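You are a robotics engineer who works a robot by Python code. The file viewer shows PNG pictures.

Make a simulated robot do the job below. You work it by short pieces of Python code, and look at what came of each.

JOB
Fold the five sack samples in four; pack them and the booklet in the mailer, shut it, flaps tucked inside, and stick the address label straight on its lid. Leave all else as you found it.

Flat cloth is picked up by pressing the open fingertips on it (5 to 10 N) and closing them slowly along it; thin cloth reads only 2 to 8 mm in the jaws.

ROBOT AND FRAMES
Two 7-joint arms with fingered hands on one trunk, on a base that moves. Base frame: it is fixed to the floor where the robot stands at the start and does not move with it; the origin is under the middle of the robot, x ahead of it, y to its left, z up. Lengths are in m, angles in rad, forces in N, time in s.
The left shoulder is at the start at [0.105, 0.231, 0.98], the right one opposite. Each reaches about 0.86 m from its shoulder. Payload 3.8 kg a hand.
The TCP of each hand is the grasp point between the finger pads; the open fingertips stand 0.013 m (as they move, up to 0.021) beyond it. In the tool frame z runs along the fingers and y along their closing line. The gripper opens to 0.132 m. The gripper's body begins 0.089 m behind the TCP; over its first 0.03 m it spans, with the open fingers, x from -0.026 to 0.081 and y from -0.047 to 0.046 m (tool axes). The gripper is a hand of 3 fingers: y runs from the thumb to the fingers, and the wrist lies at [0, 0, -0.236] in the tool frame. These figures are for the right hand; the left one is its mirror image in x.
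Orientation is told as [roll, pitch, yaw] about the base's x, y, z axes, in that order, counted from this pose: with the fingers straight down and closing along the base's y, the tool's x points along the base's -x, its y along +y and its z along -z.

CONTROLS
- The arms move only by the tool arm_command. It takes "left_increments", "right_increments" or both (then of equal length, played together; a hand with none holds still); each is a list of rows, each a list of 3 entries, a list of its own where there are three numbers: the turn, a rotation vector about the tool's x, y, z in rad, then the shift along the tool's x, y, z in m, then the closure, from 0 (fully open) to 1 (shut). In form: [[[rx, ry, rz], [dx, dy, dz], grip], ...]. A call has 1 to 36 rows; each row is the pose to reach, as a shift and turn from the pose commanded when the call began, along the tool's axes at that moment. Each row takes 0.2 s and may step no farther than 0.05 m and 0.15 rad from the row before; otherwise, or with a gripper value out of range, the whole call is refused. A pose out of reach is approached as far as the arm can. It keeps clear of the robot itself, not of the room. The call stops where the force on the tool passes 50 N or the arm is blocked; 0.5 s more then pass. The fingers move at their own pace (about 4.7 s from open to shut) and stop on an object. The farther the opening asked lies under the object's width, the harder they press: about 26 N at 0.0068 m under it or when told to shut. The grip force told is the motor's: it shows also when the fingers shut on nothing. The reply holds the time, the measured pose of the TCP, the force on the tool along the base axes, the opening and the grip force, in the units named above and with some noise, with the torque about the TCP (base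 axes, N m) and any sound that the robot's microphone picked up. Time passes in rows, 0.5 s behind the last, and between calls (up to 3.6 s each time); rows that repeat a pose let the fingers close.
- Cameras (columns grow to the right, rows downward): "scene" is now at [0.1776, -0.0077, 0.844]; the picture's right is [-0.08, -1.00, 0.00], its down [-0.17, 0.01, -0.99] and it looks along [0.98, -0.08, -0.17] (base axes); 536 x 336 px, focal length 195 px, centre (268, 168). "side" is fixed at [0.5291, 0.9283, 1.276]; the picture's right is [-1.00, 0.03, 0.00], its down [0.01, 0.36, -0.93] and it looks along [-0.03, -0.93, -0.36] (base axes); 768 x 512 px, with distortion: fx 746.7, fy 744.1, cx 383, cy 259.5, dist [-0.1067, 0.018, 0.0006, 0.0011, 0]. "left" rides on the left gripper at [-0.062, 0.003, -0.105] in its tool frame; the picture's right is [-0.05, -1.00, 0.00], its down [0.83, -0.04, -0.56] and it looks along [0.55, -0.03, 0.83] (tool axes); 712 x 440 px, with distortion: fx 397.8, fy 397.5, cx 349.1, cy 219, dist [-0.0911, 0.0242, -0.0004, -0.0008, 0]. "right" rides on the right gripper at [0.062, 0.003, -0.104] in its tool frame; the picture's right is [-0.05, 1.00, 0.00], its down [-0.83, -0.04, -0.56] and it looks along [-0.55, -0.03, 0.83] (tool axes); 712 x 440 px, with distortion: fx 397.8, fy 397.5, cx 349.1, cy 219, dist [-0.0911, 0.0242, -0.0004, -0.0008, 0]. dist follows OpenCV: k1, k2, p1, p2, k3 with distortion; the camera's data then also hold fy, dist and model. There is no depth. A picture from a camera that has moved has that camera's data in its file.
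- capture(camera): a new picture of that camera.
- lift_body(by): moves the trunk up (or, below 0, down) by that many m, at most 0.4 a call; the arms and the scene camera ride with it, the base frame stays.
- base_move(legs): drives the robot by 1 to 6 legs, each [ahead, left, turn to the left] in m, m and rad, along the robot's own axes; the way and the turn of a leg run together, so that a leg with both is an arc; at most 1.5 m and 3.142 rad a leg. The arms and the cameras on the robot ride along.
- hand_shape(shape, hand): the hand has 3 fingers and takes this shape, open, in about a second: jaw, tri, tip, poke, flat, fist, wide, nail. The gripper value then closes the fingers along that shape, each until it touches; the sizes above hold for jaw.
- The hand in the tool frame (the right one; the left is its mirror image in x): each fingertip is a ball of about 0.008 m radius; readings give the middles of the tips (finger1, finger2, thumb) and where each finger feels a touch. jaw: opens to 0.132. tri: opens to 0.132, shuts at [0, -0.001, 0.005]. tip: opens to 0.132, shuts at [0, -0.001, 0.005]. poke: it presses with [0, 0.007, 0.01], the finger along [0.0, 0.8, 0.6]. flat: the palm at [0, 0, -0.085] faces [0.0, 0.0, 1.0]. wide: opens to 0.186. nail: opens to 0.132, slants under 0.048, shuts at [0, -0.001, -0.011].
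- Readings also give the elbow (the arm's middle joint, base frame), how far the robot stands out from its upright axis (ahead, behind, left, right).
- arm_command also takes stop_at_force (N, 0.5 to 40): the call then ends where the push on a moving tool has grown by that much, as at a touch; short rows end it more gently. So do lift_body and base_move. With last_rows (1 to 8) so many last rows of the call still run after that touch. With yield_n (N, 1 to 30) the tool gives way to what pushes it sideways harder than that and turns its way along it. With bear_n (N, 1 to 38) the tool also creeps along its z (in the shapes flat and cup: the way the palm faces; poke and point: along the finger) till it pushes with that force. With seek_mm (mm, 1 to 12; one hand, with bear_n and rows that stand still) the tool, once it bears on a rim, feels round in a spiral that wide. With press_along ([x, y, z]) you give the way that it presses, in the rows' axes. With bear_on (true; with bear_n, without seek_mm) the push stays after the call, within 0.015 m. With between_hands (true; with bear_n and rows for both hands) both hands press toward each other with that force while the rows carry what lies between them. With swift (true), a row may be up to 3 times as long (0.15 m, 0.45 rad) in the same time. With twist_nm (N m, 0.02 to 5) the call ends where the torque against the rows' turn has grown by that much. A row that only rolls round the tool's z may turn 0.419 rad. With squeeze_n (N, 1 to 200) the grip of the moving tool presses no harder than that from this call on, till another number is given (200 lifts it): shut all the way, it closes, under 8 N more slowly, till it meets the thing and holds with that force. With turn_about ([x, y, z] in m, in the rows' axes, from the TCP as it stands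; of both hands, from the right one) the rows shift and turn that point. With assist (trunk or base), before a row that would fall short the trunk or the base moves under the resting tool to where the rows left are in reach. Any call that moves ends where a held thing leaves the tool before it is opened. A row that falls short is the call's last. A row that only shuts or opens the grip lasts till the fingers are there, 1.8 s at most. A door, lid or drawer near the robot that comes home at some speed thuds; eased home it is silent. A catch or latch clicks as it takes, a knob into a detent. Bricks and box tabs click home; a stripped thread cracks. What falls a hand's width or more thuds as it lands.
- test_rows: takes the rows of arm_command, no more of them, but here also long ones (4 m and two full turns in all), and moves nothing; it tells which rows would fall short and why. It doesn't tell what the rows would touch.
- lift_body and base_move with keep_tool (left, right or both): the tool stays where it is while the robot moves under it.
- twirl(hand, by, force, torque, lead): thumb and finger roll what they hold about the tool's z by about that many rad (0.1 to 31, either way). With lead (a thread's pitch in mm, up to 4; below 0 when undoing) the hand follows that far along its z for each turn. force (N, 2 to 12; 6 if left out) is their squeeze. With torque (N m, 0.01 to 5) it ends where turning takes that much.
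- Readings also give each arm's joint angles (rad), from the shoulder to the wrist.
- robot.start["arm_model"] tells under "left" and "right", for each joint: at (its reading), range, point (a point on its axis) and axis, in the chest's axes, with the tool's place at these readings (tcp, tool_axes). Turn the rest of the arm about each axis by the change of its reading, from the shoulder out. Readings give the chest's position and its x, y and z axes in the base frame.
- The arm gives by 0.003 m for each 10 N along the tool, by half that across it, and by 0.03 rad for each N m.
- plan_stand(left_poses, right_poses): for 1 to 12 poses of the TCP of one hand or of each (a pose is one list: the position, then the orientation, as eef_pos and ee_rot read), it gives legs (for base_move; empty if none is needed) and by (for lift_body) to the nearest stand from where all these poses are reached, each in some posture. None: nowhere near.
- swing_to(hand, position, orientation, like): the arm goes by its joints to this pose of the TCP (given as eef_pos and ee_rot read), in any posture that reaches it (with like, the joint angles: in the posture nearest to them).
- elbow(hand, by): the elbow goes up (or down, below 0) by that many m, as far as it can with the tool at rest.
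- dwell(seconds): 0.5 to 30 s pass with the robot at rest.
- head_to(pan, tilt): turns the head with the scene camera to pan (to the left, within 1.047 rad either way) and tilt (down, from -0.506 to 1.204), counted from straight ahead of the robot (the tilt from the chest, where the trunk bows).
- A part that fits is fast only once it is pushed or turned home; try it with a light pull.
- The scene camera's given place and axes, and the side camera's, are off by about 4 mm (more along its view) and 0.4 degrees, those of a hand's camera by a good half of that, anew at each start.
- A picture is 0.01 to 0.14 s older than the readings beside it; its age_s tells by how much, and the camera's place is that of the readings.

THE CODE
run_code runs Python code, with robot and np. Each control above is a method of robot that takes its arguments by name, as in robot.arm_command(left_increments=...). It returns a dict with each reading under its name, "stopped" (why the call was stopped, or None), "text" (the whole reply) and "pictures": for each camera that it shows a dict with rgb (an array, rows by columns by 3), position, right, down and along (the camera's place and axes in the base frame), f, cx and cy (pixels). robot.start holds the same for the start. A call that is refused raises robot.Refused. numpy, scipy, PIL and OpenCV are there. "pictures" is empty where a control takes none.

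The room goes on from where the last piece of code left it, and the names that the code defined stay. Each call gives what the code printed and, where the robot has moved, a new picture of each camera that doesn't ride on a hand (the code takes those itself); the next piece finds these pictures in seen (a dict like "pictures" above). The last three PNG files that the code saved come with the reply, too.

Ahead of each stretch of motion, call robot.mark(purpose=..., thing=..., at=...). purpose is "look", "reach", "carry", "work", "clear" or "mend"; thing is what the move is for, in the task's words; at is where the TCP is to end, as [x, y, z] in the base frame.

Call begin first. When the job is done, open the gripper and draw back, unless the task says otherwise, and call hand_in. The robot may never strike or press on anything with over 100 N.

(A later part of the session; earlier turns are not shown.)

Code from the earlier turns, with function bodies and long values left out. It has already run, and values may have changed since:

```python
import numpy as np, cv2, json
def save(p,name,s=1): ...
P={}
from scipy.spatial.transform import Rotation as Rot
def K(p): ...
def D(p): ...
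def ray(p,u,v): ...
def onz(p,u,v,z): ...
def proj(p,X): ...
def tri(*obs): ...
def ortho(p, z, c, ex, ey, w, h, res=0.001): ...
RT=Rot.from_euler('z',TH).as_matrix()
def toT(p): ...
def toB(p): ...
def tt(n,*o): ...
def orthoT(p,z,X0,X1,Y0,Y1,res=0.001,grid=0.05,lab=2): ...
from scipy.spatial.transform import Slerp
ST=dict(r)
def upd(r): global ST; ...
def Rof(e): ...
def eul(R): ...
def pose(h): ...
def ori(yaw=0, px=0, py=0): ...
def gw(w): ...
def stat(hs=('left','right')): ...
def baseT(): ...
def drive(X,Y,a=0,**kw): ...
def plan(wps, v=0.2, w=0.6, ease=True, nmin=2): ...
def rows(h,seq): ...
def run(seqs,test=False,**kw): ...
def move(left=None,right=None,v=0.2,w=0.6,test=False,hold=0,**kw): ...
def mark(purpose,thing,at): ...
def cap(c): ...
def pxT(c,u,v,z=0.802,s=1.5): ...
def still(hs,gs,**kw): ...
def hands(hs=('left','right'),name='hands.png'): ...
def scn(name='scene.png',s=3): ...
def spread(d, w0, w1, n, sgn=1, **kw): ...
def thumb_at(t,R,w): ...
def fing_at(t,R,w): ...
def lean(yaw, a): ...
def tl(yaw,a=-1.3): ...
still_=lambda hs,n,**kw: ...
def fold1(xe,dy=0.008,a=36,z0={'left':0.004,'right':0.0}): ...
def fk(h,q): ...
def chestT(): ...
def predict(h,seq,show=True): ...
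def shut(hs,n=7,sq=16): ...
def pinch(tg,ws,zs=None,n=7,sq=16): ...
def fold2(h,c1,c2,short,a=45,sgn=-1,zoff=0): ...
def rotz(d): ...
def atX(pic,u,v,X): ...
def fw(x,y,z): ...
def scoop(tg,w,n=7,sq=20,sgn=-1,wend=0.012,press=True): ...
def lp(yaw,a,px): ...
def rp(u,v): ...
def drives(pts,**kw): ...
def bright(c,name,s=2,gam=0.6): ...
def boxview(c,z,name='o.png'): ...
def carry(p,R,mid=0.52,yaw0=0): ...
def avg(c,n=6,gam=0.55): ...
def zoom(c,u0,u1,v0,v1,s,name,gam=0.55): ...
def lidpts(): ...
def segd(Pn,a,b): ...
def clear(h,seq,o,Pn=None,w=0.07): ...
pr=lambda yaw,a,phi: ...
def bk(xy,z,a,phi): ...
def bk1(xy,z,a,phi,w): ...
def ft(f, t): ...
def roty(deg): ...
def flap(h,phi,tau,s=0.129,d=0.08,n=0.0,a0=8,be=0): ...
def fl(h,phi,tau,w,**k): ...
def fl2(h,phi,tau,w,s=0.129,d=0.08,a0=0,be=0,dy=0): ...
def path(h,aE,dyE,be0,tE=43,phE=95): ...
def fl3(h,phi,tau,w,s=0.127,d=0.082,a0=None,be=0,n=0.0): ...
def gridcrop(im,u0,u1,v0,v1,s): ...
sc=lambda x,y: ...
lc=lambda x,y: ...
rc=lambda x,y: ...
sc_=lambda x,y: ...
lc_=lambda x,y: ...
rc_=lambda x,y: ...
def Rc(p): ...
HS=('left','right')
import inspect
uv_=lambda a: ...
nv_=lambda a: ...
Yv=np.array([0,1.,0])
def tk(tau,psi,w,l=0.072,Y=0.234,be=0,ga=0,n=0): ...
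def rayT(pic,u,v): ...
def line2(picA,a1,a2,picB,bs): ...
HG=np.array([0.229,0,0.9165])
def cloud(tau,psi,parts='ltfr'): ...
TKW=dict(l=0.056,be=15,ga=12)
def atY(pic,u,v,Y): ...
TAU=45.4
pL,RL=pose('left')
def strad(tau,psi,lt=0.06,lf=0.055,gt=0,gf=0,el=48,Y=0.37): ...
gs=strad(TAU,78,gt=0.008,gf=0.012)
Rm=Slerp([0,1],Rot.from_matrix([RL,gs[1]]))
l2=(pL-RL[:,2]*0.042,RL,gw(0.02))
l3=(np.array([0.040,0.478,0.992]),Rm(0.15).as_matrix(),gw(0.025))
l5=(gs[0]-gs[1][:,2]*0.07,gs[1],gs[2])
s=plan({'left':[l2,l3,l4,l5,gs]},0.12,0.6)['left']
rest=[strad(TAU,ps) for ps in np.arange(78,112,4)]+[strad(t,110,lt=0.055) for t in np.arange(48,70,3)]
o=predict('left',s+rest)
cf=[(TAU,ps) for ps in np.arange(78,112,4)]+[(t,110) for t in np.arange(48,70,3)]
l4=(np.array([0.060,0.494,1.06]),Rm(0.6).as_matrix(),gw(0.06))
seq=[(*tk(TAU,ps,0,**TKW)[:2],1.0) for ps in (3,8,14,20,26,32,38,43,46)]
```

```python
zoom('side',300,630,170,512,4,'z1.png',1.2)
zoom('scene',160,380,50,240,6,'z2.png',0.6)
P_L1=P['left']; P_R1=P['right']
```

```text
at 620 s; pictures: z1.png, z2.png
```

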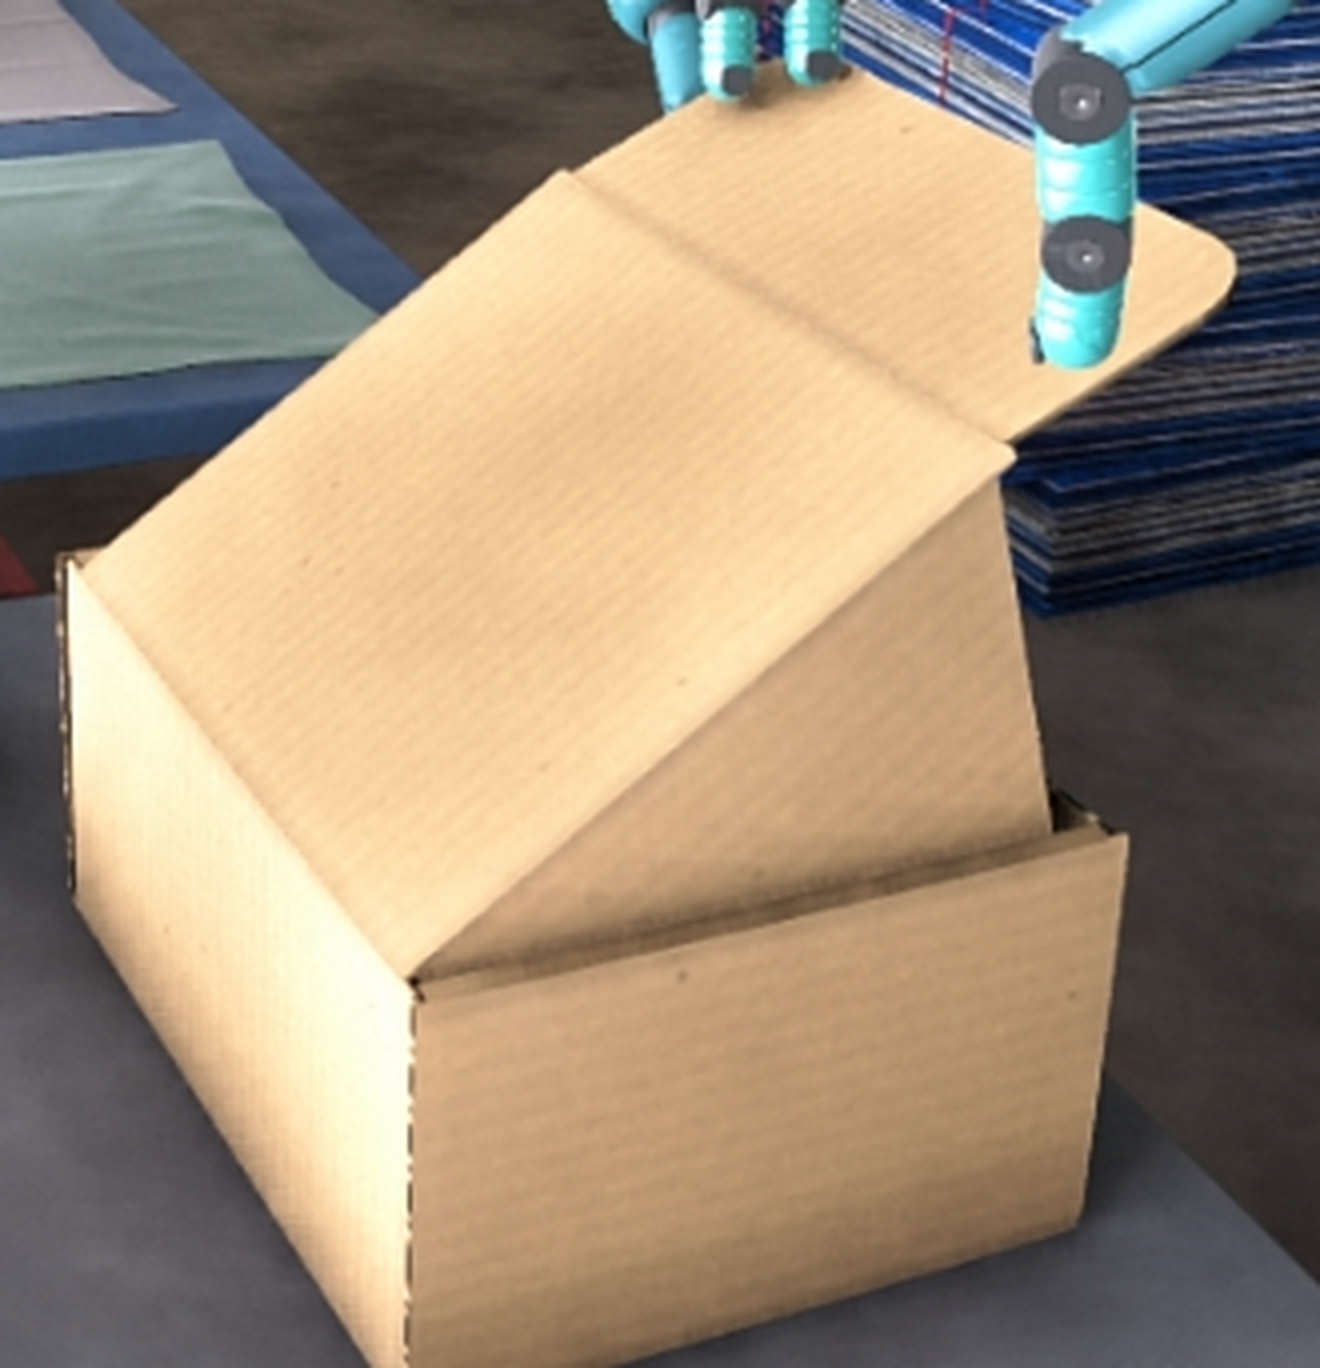

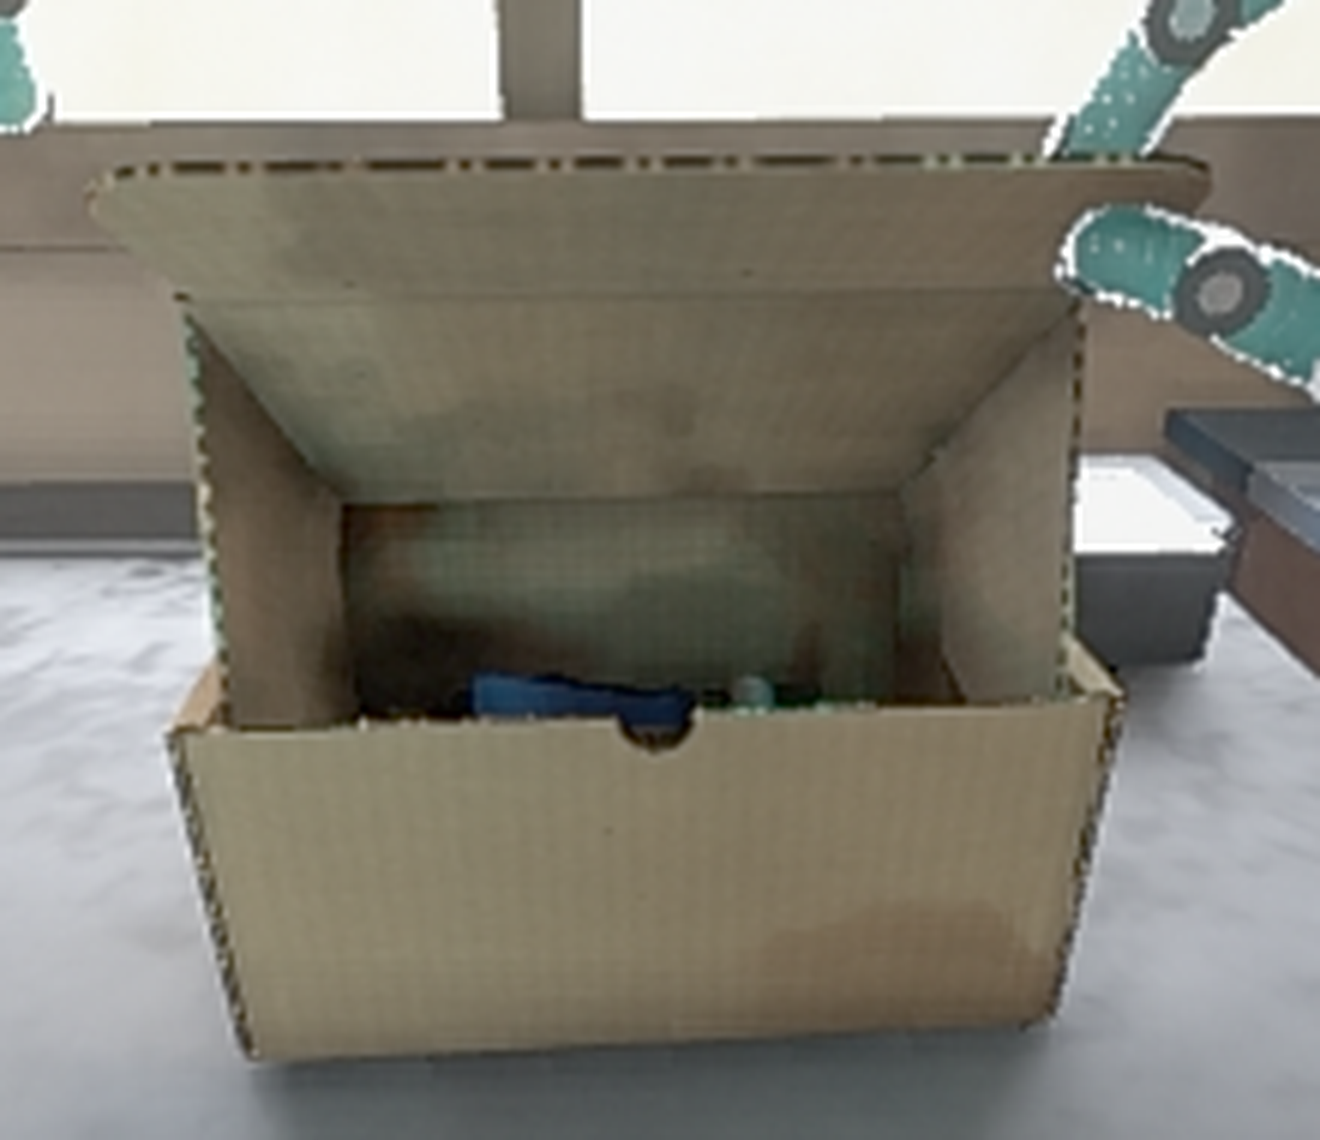

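```python
ps_=P['side']; pc_=P['scene']
sd=lambda x,y:(ps_,300+x/4-0.375,170+y/4-0.375); sc=lambda x,y:(pc_,160+x/6-0.42,50+y/6-0.42)
tt('FL rim',sd(1128,836),sc(168,737)); tt('FL foot',sd(1078,1225),sc(245,1060)); tt('crease L',sd(1015,455),sc(177,297))
o_=lambda t:t[1:]
print('tip',line2(ps_,o_(sd(860,72)),o_(sd(1200,232)),pc_,[o_(sc(150,163)),o_(sc(1160,157))]))
print('crease',line2(ps_,o_(sd(563,170)),o_(sd(1012,450)),pc_,[o_(sc(180,295)),o_(sc(1085,287))]))
print('hinge',line2(ps_,o_(sd(80,568)),o_(sd(412,980)),pc_,[o_(sc(340,503)),o_(sc(900,490))]))
for n_,t in (('FL rim',sc(168,737)),('FR rim',sc(1125,697)),('BR rim side',sd(58,555)),('BL rim side',sd(415,998)),('FL side',sd(1128,836))):
    print(n_,pxT(t[0],t[1],t[2],0.915,1))
for n_,t in (('FL foot',sc(245,1060)),('FR foot',sc(1055,1020)),('BR foot side',sd(74,902)),('FL side',sd(1078,1225))):
    print(n_,pxT(t[0],t[1],t[2],0.803,1))
```

```text
FL rim [0.047  0.4441 0.9141] [0.0008, 0.0008]
FL foot [0.0485 0.4444 0.8011] [0.0002, 0.0002]
crease L [0.0832 0.4356 1.0146] [0.0007, 0.0007]
tip [[0.0105 0.4083 1.0475]
 [0.0236 0.2309 1.0477]]
crease [[0.0818 0.4348 1.0147]
 [0.0961 0.215  1.0144]]
hinge [[0.2299 0.4444 0.9138]
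 [0.2463 0.2229 0.9139]]
FL rim [0.0444 0.4437 0.915 ]
FR rim [0.0663 0.1964 0.915 ]
BR rim side [0.2512 0.2074 0.915 ]
BL rim side [0.2323 0.4536 0.915 ]
FL side [0.048  0.4443 0.915 ]
FL foot [0.0464 0.4436 0.803 ]
FR foot [0.0637 0.1974 0.803 ]
BR foot side [0.2519 0.2134 0.803 ]
FL side [0.0501 0.4463 0.803 ]
at 620 s; pictures: none, as the robot has not moved
```

```python
BXP=np.array([0.045,0.444,0]); BX={'yaw':4.2,'d':np.zeros(3)}
def bx(f):
    M=rotz(BX['yaw']); return (BXP+BX['d']+M@(f[0]-BXP),M@f[1],f[2])
def bxp(q): return BXP+BX['d']+(np.atleast_2d(q)-BXP)@rotz(BX['yaw']).T
TKW['l']=0.058
def tkb(tau,psi,dy=0.0):
    f=tk(tau,psi,0,**TKW); q=bx(f); return (q[0],rotz(dy)@f[1],1.0)
p,R=pose('right'); print(p,tkb(55.6,10)[0],tkb(49,40)[0])
mark('mend','front tuck flap of the mailer',tkb(47,52)[0])
move(right=[tkb(50,37),tkb(47,50)],v=0.03,w=0.3,hold=2,squeeze_n=22); stat(['right']); print(ST['right_wrist_torque']); hands()
```

```text
[0.0437 0.2305 1.0433] [0.0429 0.23   1.0436] [0.0499 0.2305 1.0368]
right p [0.0545 0.2312 1.0332] rot [ 76.9  -9.8 -11.7] F [ 1.1  2.7 -0.2] w 0.0045 ff 22.3 q [ 0.72  1.13 -0.6   1.92  2.28 -0.62 -1.26]
  > right_touch: [[0.0146, 0.0073, 0.0054], [-0.009, -0.0042, 0.0031], [-0.0032, -0.0043, 0.0027]]
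  > right joints allow a turn about the tool's z of: [4.712, -1.92]
  > stops so far: 1
[-0.02, 0.33, 0.17]
at 621 s; pictures: scene, side, hands.png
```

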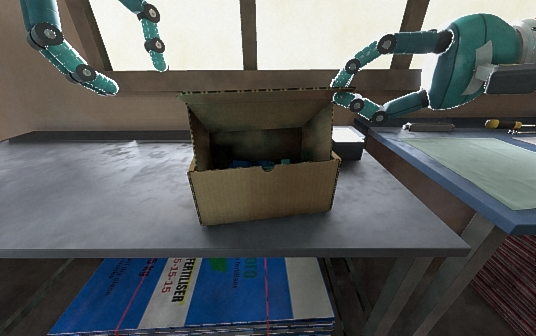

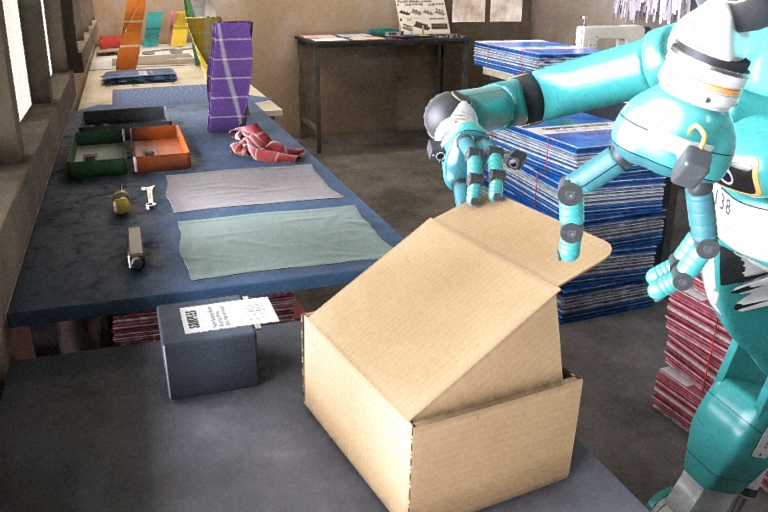

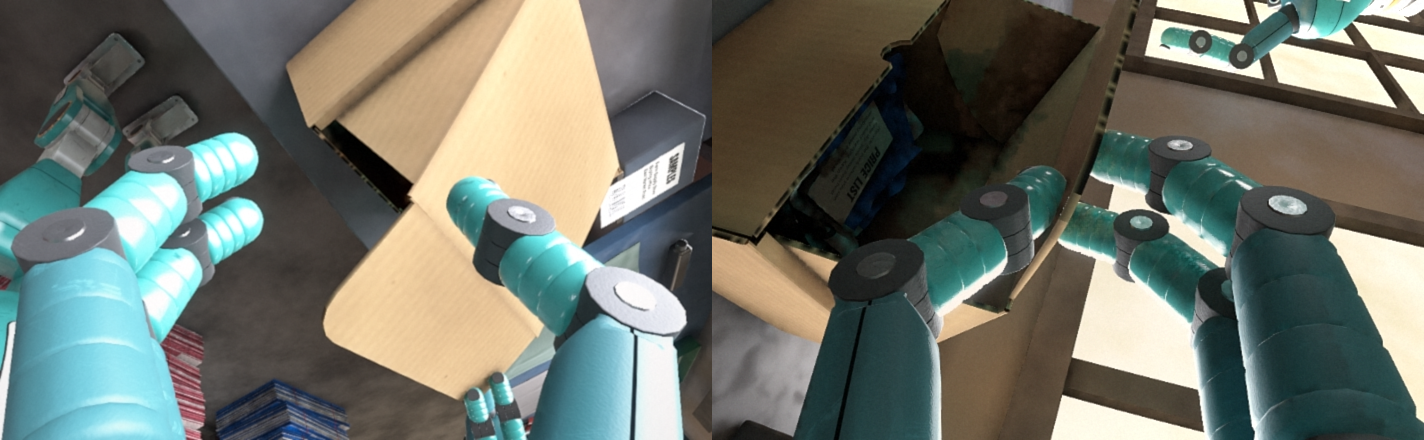

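```python
zoom('side',290,620,170,512,4,'z1.png',1.2)
zoom('scene',160,380,50,240,6,'z2.png',0.6)
P_L2=P['left']; P_R2=P['right']
print(ST['right_fingertips'])
```

```text
[[0.0122, 0.0112, 0.0049], [-0.0119, 0.0024, 0.0023], [0.0002, -0.0087, 0.0026]]
at 621 s; pictures: z1.png, z2.png
```

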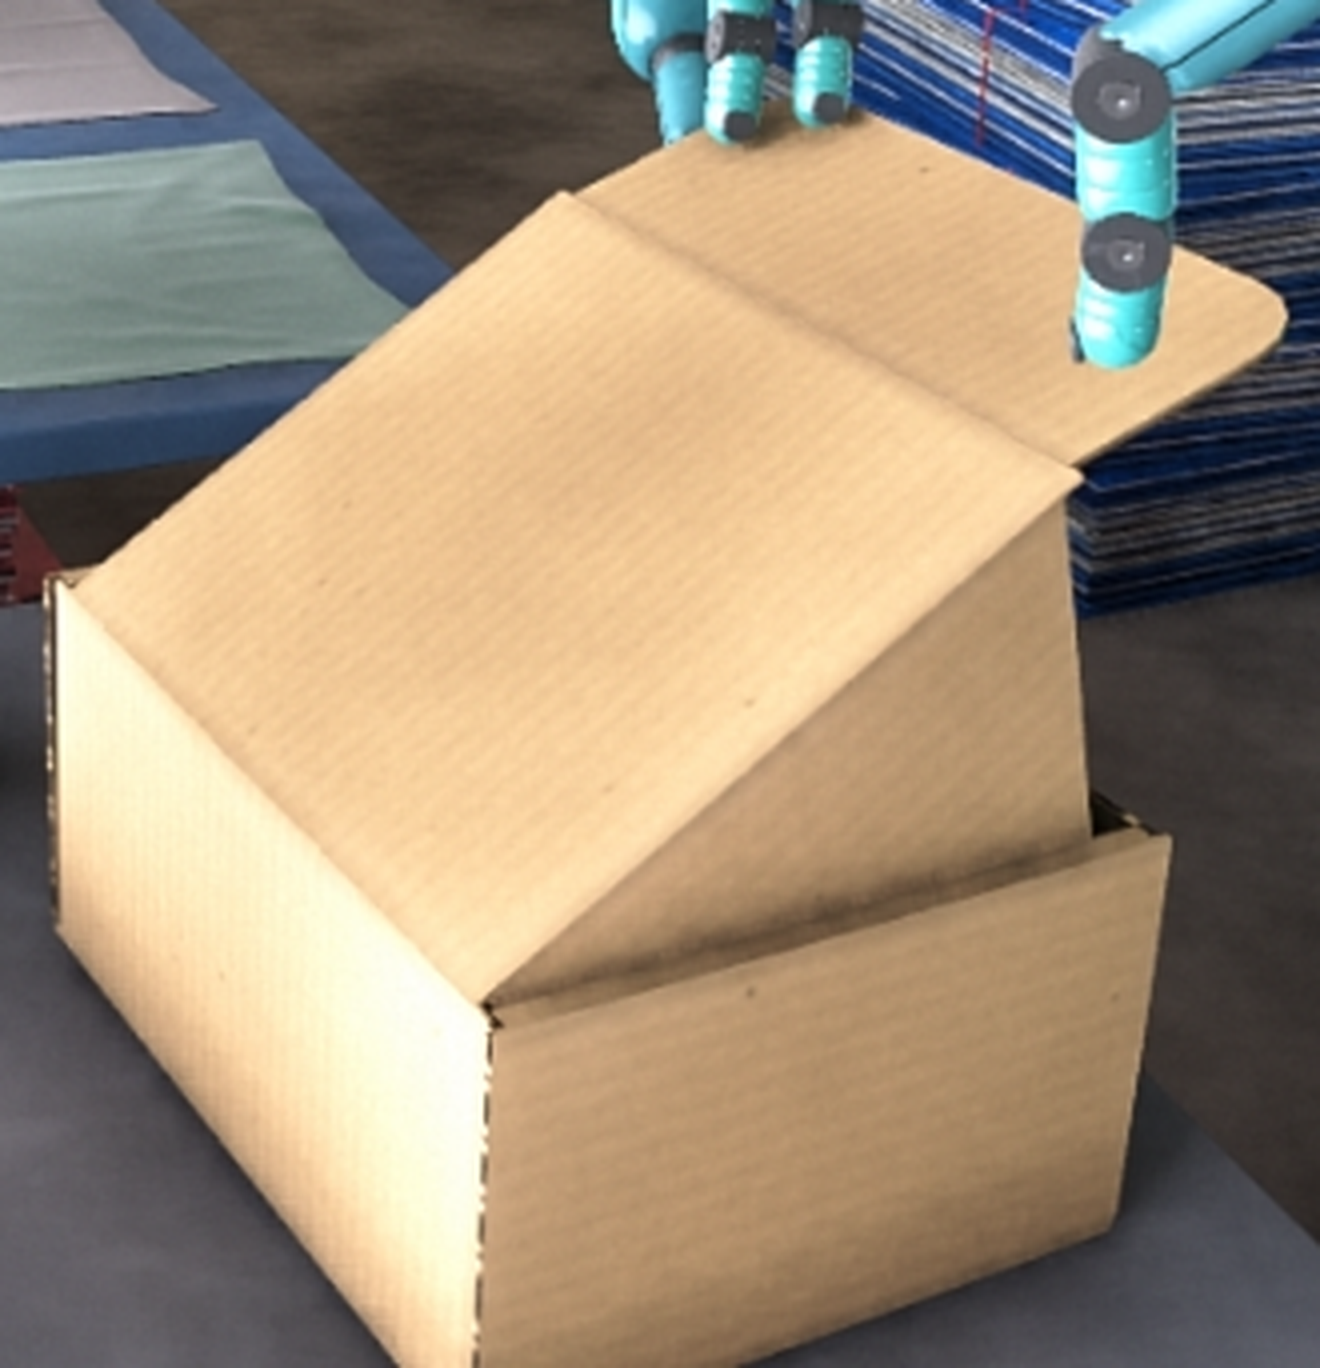

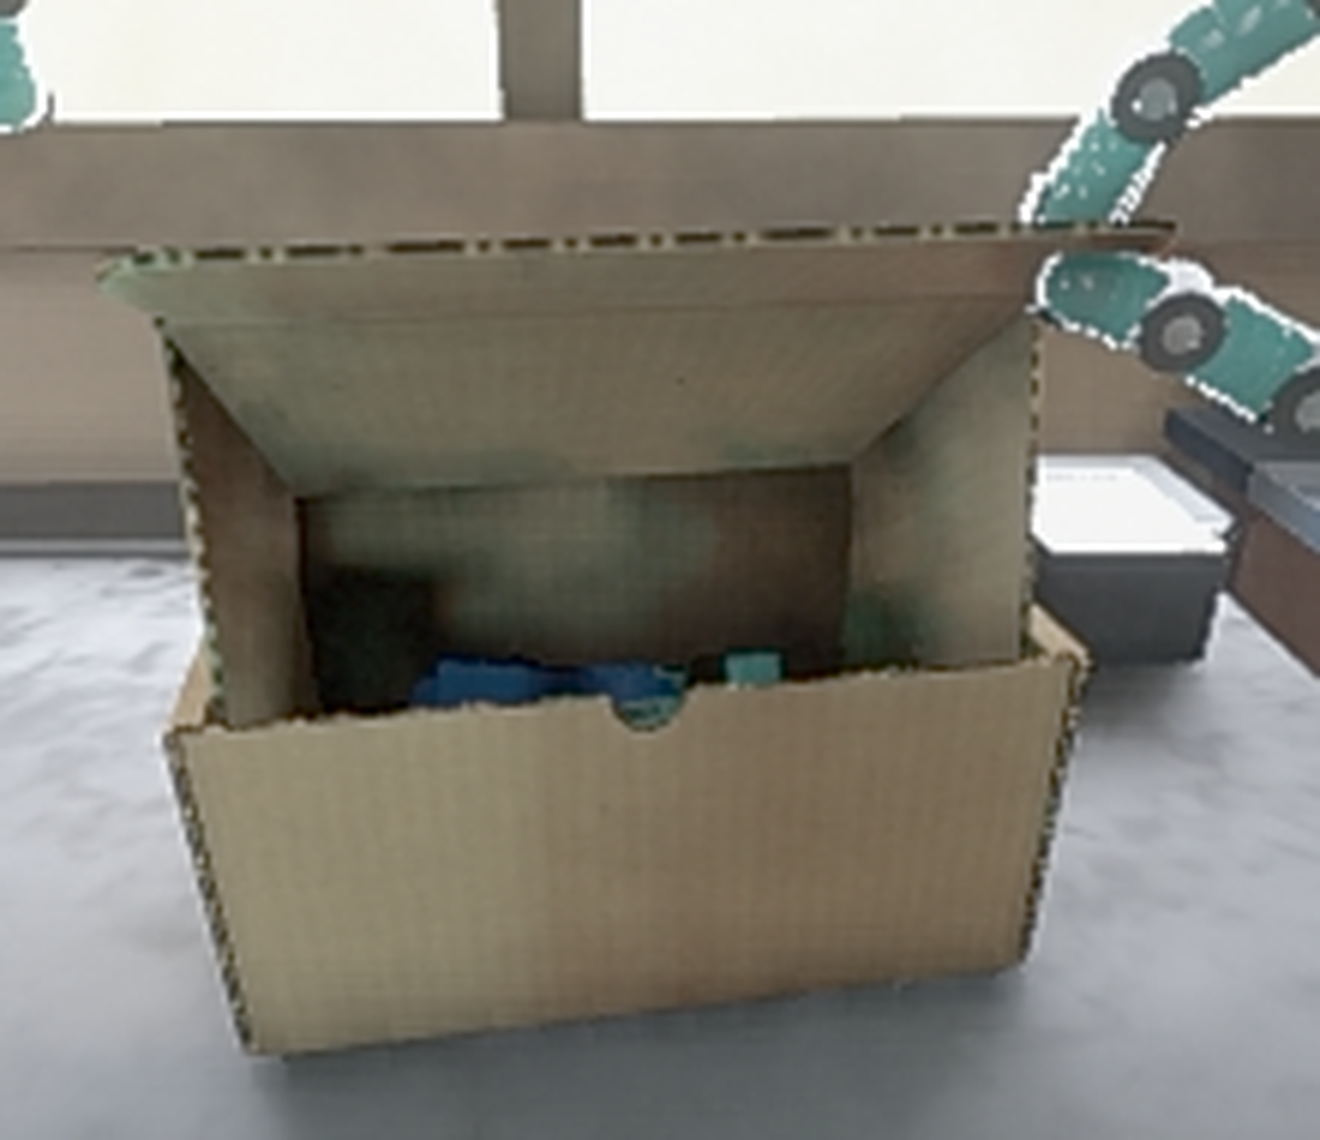

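```python
ps_=P['side']; pc_=P['scene']
sd=lambda x,y:(ps_,290+x/4-0.375,170+y/4-0.375); sc=lambda x,y:(pc_,160+x/6-0.42,50+y/6-0.42)
tt('FL rim',sd(1170,837),sc(165,735)); tt('FL foot',sd(1112,1235),sc(245,1052)); tt('crease L',sd(1083,478),sc(155,320))
print('tip',line2(ps_,o_(sd(880,118)),o_(sd(1255,280)),pc_,[o_(sc(150,255)),o_(sc(1130,225))]))
print('crease',line2(ps_,o_(sd(562,192)),o_(sd(1083,474)),pc_,[o_(sc(160,320)),o_(sc(1030,292))]))
print('hinge',line2(ps_,o_(sd(75,592)),o_(sd(485,1003)),pc_,[o_(sc(297,497)),o_(sc(855,463))]))
for n_,t in (('FL rim',sc(165,735)),('FR rim',sc(1090,652)),('BR rim side',sd(45,575)),('BL rim side',sd(495,1025)),('FL side',sd(1170,837))):
    print(n_,pxT(t[0],t[1],t[2],0.915,1))
for n_,t in (('FL foot',sc(245,1052)),('FR foot',sc(1025,965)),('BR foot side',sd(56,930)),('FL side',sd(1112,1235))):
    print(n_,pxT(t[0],t[1],t[2],0.803,1))
r=upd(robot.dwell(seconds=0.5)); print(r['text'])
```

```text
FL rim [0.0473 0.4451 0.9145] [0.0007, 0.0007]
FL foot [0.0519 0.4461 0.8005] [0.0004, 0.0004]
crease L [0.0782 0.44   1.0102] [0.0006, 0.0006]
tip [[0.0023 0.408  1.0339]
 [0.0319 0.231  1.0355]]
crease [[0.0762 0.4385 1.0101]
 [0.1101 0.2243 1.0111]]
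hinge [[0.2279 0.4603 0.917 ]
 [0.2651 0.2387 0.9195]]
FL rim [0.0456 0.445  0.915 ]
FR rim [0.0941 0.1967 0.915 ]
BR rim side [0.2686 0.2158 0.915 ]
BL rim side [0.2278 0.4661 0.915 ]
FL side [0.0478 0.4449 0.915 ]
FL foot [0.0498 0.4447 0.803 ]
FR foot [0.0893 0.1996 0.803 ]
BR foot side [0.2719 0.2233 0.803 ]
FL side [0.0537 0.4493 0.803 ]
t: 622.0
left_eef_pos: [0.3185, 0.3694, 1.0589]
left_ee_rot: [-0.285, 0.115, 1.29]
left_force: [1.1, 0.5, -2.0]
left_mean force: [1.11, 0.56, -1.95]
left_wrist_torque: [-0.13, 0.1, -0.05]
left_grip_width: 0.0594
left_finger_force: 0.1
left_shape: tip
left_fingertips: [[-0.0121, 0.0378, 0.0047], [0.0127, 0.0381, 0.0058], [0.0005, -0.0387, 0.0042]]
left_joint angles: [1.82, 1.299, -1.429, 1.913, -1.288, 1.211, 0.431]
left_elbow: [0.015, 0.581, 1.291]
right_eef_pos: [0.3901, 0.1158, 1.033]
right_ee_rot: [1.339, -0.171, 0.09]
right_force: [0.5, 3.0, -0.1]
right_mean force: [0.61, 2.9, -0.2]
right_wrist_torque: [-0.05, 0.32, 0.19]
right_grip_width: 0.0042
right_finger_force: 21.9
right_shape: jaw
right_fingertips: [[0.0122, 0.0112, 0.0049], [-0.0119, 0.0024, 0.0023], [0.0002, -0.0087, 0.0026]]
right_touch: [[0.0132, 0.0073, 0.0037], [-0.0091, -0.004, 0.0027], [-0.0027, -0.0031, 0.0032]]
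right_joint angles: [0.723, 1.131, -0.602, 1.923, 2.283, -0.627, -1.257]
right_elbow: [0.236, -0.3627, 1.0708]
trunk travel left (down, up): [-0.475, 0.006]
robot x, y, heading: [-0.0827, 0.0669, 0.292]
stands out: [0.53, 0.28, 0.54, 0.58]
chest position: [-0.0917, 0.0647, 1.1783]
chest axes: [[0.9453, 0.2872, -0.1546], [-0.2907, 0.9568, 0.0], [0.1479, 0.0449, 0.988]]
head pan, tilt: [0.002, 0.497]
stops so far: 1
at 622 s; pictures: scene, side
```

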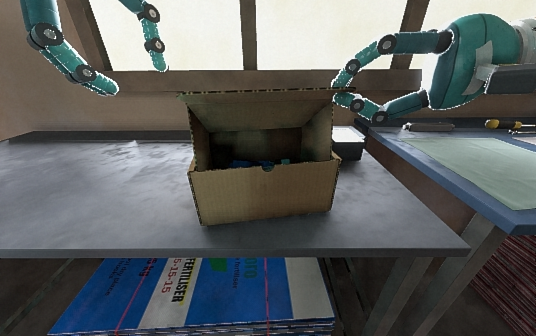

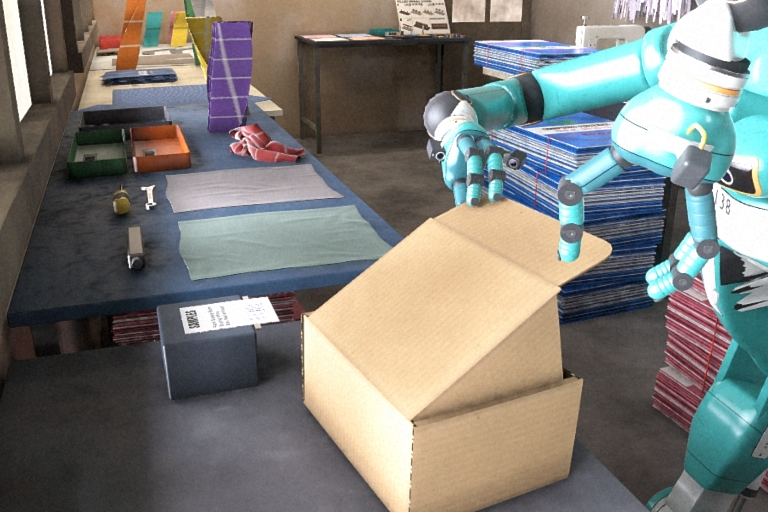

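```python
BX['yaw']=9.3; BX['d']=np.array([0.001,0.002,0])
print(bxp([[0.229,0.436,0.9165],[0.229,0.209,0.9165],[0.043,0.197,0.915]]))
c,C=chestT(); print(c,ST['left_joint angles'])
def stop_pose(px,py,w,Yc=0.295,z=0.903,gap=0.0,yaw=0):
    R=ori(yaw,px,py); tipc=np.array([0.2315+0.009+gap,Yc,z])
    return bx((tipc-R@np.array([0,0,0.0045]),R,gw(w)))
pL,RL=pose('left')
for px,py in ((15,0),(25,0),(35,0),(45,0)):
    f=stop_pose(px,py,0.12,gap=0.012)
    up=(f[0]+[-0.01,0.02,0.07],f[1],f[2]); mid=(np.array([0.16,0.43,1.06]),Slerp([0,1],Rot.from_matrix([RL,f[1]]))(0.6).as_matrix(),gw(0.09))
    s=plan({'left':[mid,up,f]},0.15,0.6)['left']; o=predict('left',s,False)
    print(px,py,f[0],o[-1][0].round(2),o[-1][1].round(3),o[-1][2].round(3),round(o[-1][3],4),clear('left',s,o,bxp(cloud(57,15))).min(0).round(3),clear('left',s[-1:],o[-1:],bxp(cloud(47,75))).round(3))
```

```text
[[0.2289 0.4678 0.9165]
 [0.2656 0.2438 0.9165]
 [0.0839 0.2019 0.915 ]]
[-0.4213  0.3221  1.1783] [1.82, 1.299, -1.429, 1.913, -1.288, 1.211, 0.431]
15 0 [0.2737 0.3323 0.9073] [ 1.73 -0.15 -1.54  0.03 -1.42  1.26 -1.12] [-0.071  0.46   1.169] [0.198 0.333 1.134] 0.0174 [ 0.077  0.052  0.045  0.077 -0.005  0.   ] [[ 0.063  0.038  0.034  0.069 -0.005  0.017]]
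25 0 [0.273  0.3322 0.9071] [ 1.73  0.22 -1.61  0.64 -1.69  1.1  -0.54] [-0.062  0.491  1.178] [0.174 0.316 1.121] 0.0 [ 0.076  0.033  0.03   0.065 -0.008  0.   ] [[ 0.051  0.017  0.017  0.054 -0.008  0.   ]]
35 0 [0.2723 0.3321 0.9067] [ 1.74  0.32 -1.69  0.93 -1.93  1.03 -0.21] [-0.057  0.519  1.187] [0.138 0.31  1.1  ] 0.0 [ 0.051  0.012  0.013  0.05  -0.011  0.   ] [[ 0.021 -0.005 -0.001  0.037 -0.011  0.   ]]
45 0 [0.2717 0.332  0.9062] [ 1.75  0.34 -1.77  1.1  -2.19  1.02  0.07] [-0.056  0.528  1.188] [0.107 0.305 1.073] 0.0 [ 0.015 -0.01  -0.006  0.032 -0.009  0.   ] [[-0.005 -0.029 -0.02   0.018 -0.009  0.   ]]
at 622 s; pictures: none, as the robot has not moved
```

```python
BX['yaw']=0; BX['d']=np.zeros(3)
pR,RR=pose('right')
def tkr(tau,psi,ah,dy=0.0):   # pinch point for (tau,psi); the hand itself rolled to the angle ah
    f=tk(tau,psi,0,**TKW); Rh=rotz(dy)@tk(ah,0,0,**TKW)[1]; tipc=f[0]+f[1][:,2]*0.0045
    return (bxp(tipc)[0]-Rh[:,2]*0.0045,Rh,1.0)
r1=tkr(52,13,86,-2); r1=(r1[0]+[0.012,0,0],r1[1],1.0); r2=tkr(48,12,77,-4)
f=stop_pose(14,0,0.12,Yc=0.30,gap=0.014,yaw=-5)
up=(f[0]+[-0.008,0.01,0.055],f[1],f[2]); mid=(np.array([0.16,0.42,1.055]),Slerp([0,1],Rot.from_matrix([RL,f[1]]))(0.6).as_matrix(),gw(0.09))
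s=plan({'left':[mid,up],'right':[r1,r2]},0.13,0.55)
o=predict('left',s['left']+[f]); print(clear('left',s['left'],o[:-1],bxp(cloud(48,12))).min(0).round(3),r1[0],r2[0],f[0])
o2=predict('right',s['right'],False); print(o2[-1])
```

```text
[ 1.83  1.26 -1.43  1.87 -1.29  1.23  0.38] elb [-0.161  0.778  1.291] wr [0.027 0.545 1.285] 0.0
[ 1.85  1.05 -1.44  1.63 -1.33  1.31  0.05] elb [-0.116  0.724  1.288] wr [0.077 0.496 1.288] 0.0
[ 1.88  0.83 -1.45  1.37 -1.39  1.37 -0.29] elb [-0.084  0.661  1.283] wr [0.117 0.44  1.286] 0.0
[ 1.88  0.59 -1.48  1.08 -1.44  1.37 -0.55] elb [-0.063  0.591  1.262] wr [0.153 0.384 1.259] 0.0
[ 1.83  0.26 -1.51  0.6  -1.48  1.32 -0.9 ] elb [-0.062  0.491  1.216] wr [0.184 0.321 1.202] 0.0
[ 1.74  0.12 -1.54  0.42 -1.5   1.22 -0.99] elb [-0.09   0.414  1.161] wr [0.187 0.305 1.135] 0.0107
[0.079 0.078 0.072 0.108 0.025 0.   ] [0.0456 0.2308 1.053 ] [0.0441 0.2308 1.0673] [0.2534 0.3    0.9074]
(array([ 0.8845,  1.2699, -0.7135,  1.9895,  2.3463, -0.6009, -0.8212]), array([-0.2236, -0.1942,  1.1261]), array([-0.0058,  0.0105,  1.1367]), np.float64(1.4126604183006332e-05))
at 622 s; pictures: none, as the robot has not moved
```

```python
print(type(HS),len(HS) if hasattr(HS,'__len__') else '', str(HS)[:200])
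print(robot.start['stands out'],robot.start['chest position'],robot.start['trunk travel left (down, up)'])
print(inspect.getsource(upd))
f=stop_pose(14,0,0.12,Yc=0.30,gap=0.014,yaw=-5)
Rb=RT@f[1]; pb=toB(f[0]); 
def pose6(f): return [float(x) for x in toB(f[0])]+[float(x) for x in (eul(f[1])+[0,0,0.295])]
print(robot.plan_stand(left_poses=[pose6(f),pose6(stop_pose(10,0,0.12,Yc=0.30,gap=0.03,yaw=-5))],right_poses=[pose6(tkr(48,12,77)),pose6(tkr(46,78,140))]))
save(P_L2,'z1.png',2)
```

```text
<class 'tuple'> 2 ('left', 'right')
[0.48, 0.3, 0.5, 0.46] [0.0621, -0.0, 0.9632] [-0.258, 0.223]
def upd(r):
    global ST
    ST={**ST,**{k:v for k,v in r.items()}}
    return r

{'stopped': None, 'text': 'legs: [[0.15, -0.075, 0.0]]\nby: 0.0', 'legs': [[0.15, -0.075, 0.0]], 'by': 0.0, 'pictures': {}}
at 622 s; pictures: scene, side, z1.png
```

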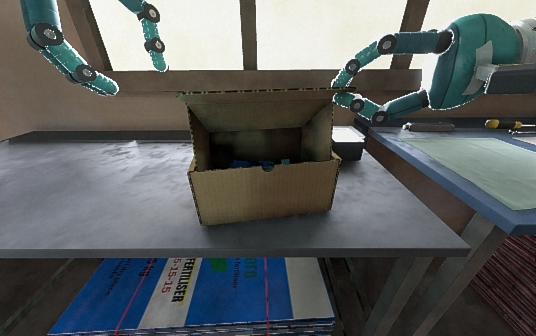

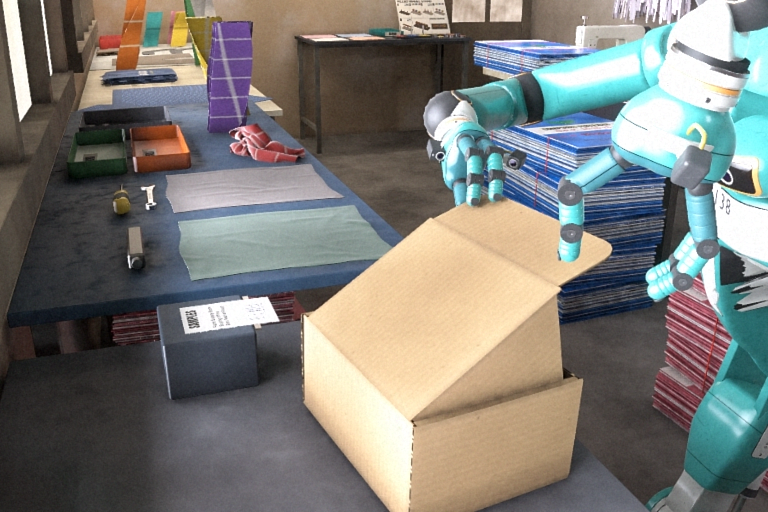

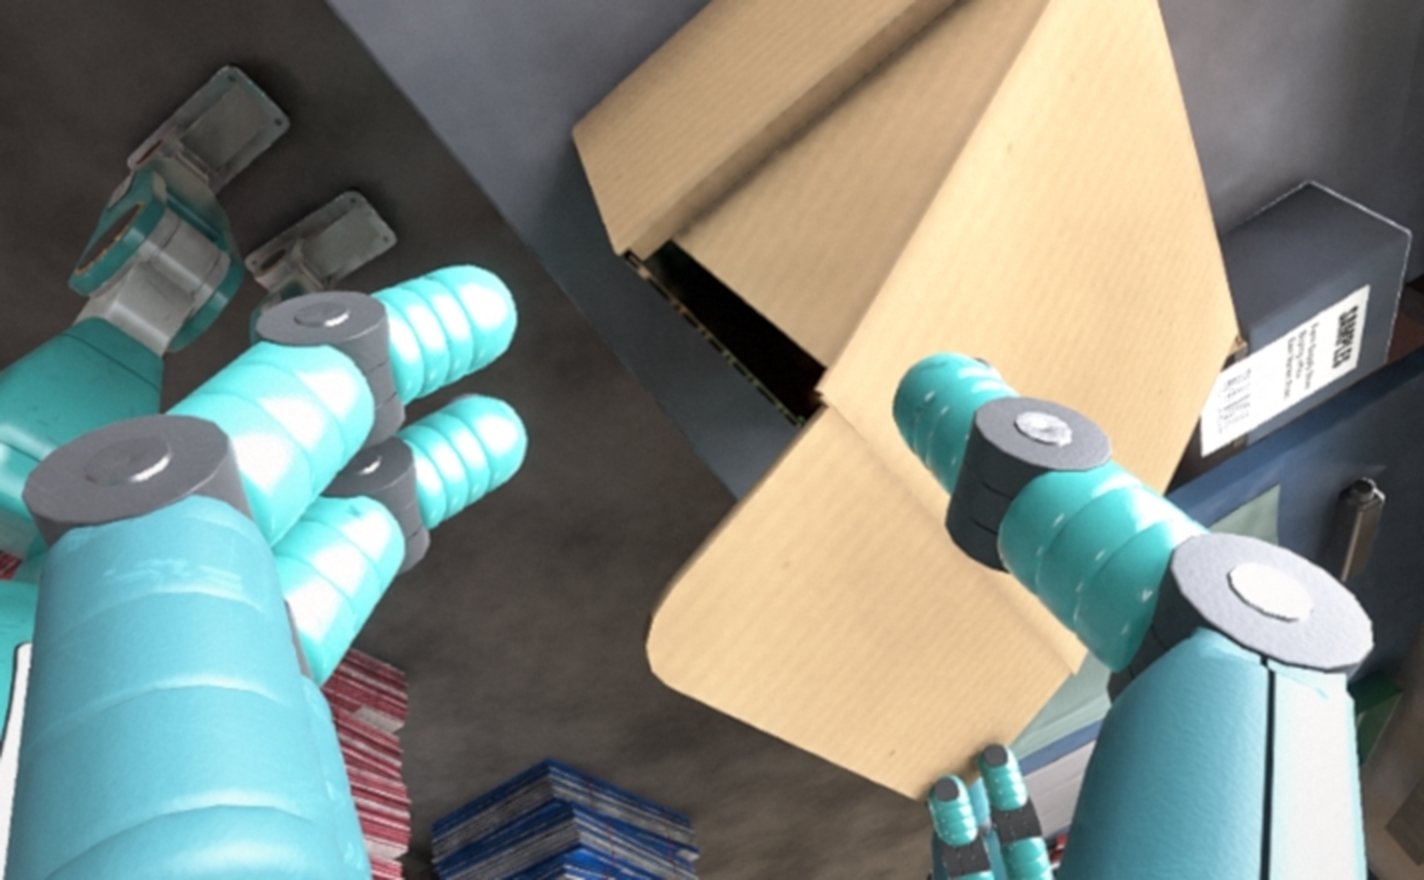

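```python
f=stop_pose(12,0,0.12,Yc=0.30,gap=0.014,yaw=-5)
mark('reach','back wall of the mailer, to brace it',f[0])
b=baseT(); drive(b[0]+0.06,b[1]-0.025,0,keep_tool='right'); stat()
pL,RL=pose('left')
up=(f[0]+[-0.006,0.008,0.055],f[1],f[2]); mid=(np.array([0.185,0.40,1.04]),Slerp([0,1],Rot.from_matrix([RL,f[1]]))(0.6).as_matrix(),gw(0.09))
s=plan({'left':[mid,up],'right':[r1,r2]},0.13,0.55)
o=predict('left',s['left']+[f]); print(clear('left',s['left'],o[:-1],bxp(cloud(48,12))).min(0).round(3))
```

```text
base [-0.3514  0.3012  0.004 ] None
left p [0.1181 0.4728 1.0592] rot [-16.3   6.6  57.2] F [ 1.1  0.5 -1.8] w 0.0594 ff 0.0 q [ 1.82  1.3  -1.43  1.91 -1.29  1.21  0.43]
right p [0.0539 0.2324 1.0327] rot [ 76.6  -9.9 -11.5] F [ 1.5  2.6 -0.2] w 0.0042 ff 22.0 q [ 0.68  1.23 -0.67  2.16  2.2  -0.44 -1.15]
  > right_touch: [[0.0145, 0.007, 0.0044], [-0.0088, -0.0043, 0.0033], [-0.0035, -0.0041, 0.0031]]
  > stops so far: 1
[ 1.82  1.27 -1.43  1.88 -1.29  1.23  0.38] elb [-0.106  0.757  1.292] wr [0.082 0.524 1.285] 0.0
[ 1.84  1.09 -1.44  1.72 -1.33  1.3   0.1 ] elb [-0.068  0.714  1.289] wr [0.116 0.478 1.283] 0.0
[ 1.86  0.9  -1.46  1.54 -1.39  1.35 -0.19] elb [-0.036  0.661  1.282] wr [0.146 0.423 1.272] 0.0
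[ 1.85  0.68 -1.49  1.32 -1.46  1.34 -0.44] elb [-0.01   0.598  1.262] wr [0.175 0.364 1.24 ] 0.0
[ 1.82  0.45 -1.53  1.05 -1.51  1.3  -0.68] elb [0.001 0.53  1.23 ] wr [0.198 0.308 1.194] 0.0
[ 1.74  0.37 -1.56  0.95 -1.55  1.23 -0.7 ] elb [0.002 0.512 1.197] wr [0.204 0.3   1.139] 0.0001
[0.106 0.083 0.077 0.112 0.019 0.   ]
at 624 s; pictures: scene, side
```

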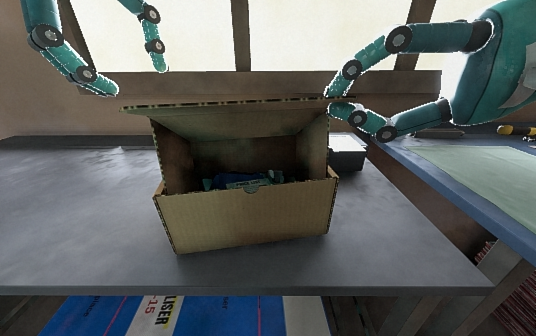

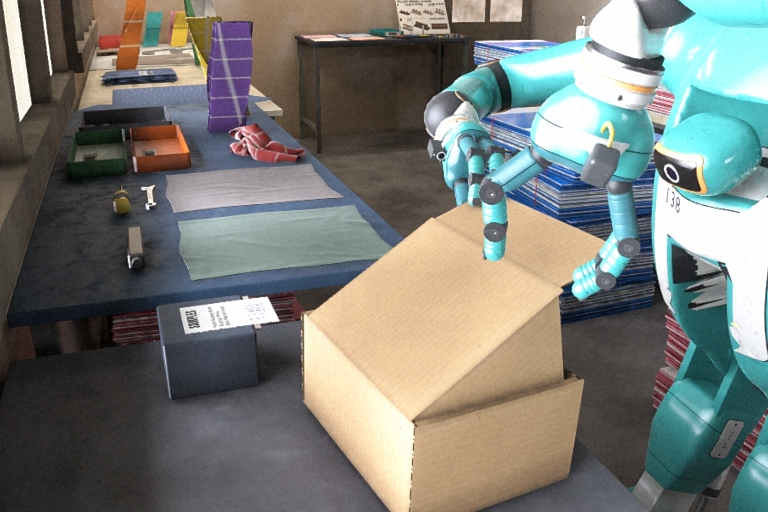

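```python
r2=(r2[0]+[0.002,0,0],r2[1],1.0)
s=plan({'left':[mid,up],'right':[r1,r2]},0.13,0.55)
run(s); stat(); print(ST['right_wrist_torque'],ST['right_fingertips']); hands()
zoom('side',290,620,170,512,4,'z1.png',1.2)
zoom('scene',130,380,20,270,5,'z2.png',0.6)
```

```text
left p [0.2487 0.3077 0.9626] rot [  0.9 -12.   -4.9] F [ 1.1  0.4 -1. ] w 0.1212 ff 0.0 q [ 1.81  0.45 -1.51  1.05 -1.53  1.31 -0.68]
right p [0.0469 0.2305 1.0669] rot [ 72.9  10.1 -15.7] F [ 1.8  2.6 -0.6] w 0.0048 ff 22.4 q [ 0.86  1.36 -0.77  2.22  2.26 -0.42 -0.7 ]
  > right_touch: [[0.0135, 0.007, 0.005], [-0.0094, -0.0031, 0.0028], [-0.0015, -0.0039, 0.0028]]
  > left joints allow a turn about the tool's z of: [2.269, -3.665]
  > right joints allow a turn about the tool's z of: [4.189, -2.618]
  > stops so far: 1
[-0.02, 0.17, 0.09] [[0.012, 0.0113, 0.0043], [-0.0118, 0.0031, 0.0019], [0.0002, -0.0087, 0.0026]]
at 628 s; pictures: scene, side, hands.png, z1.png, z2.png
```

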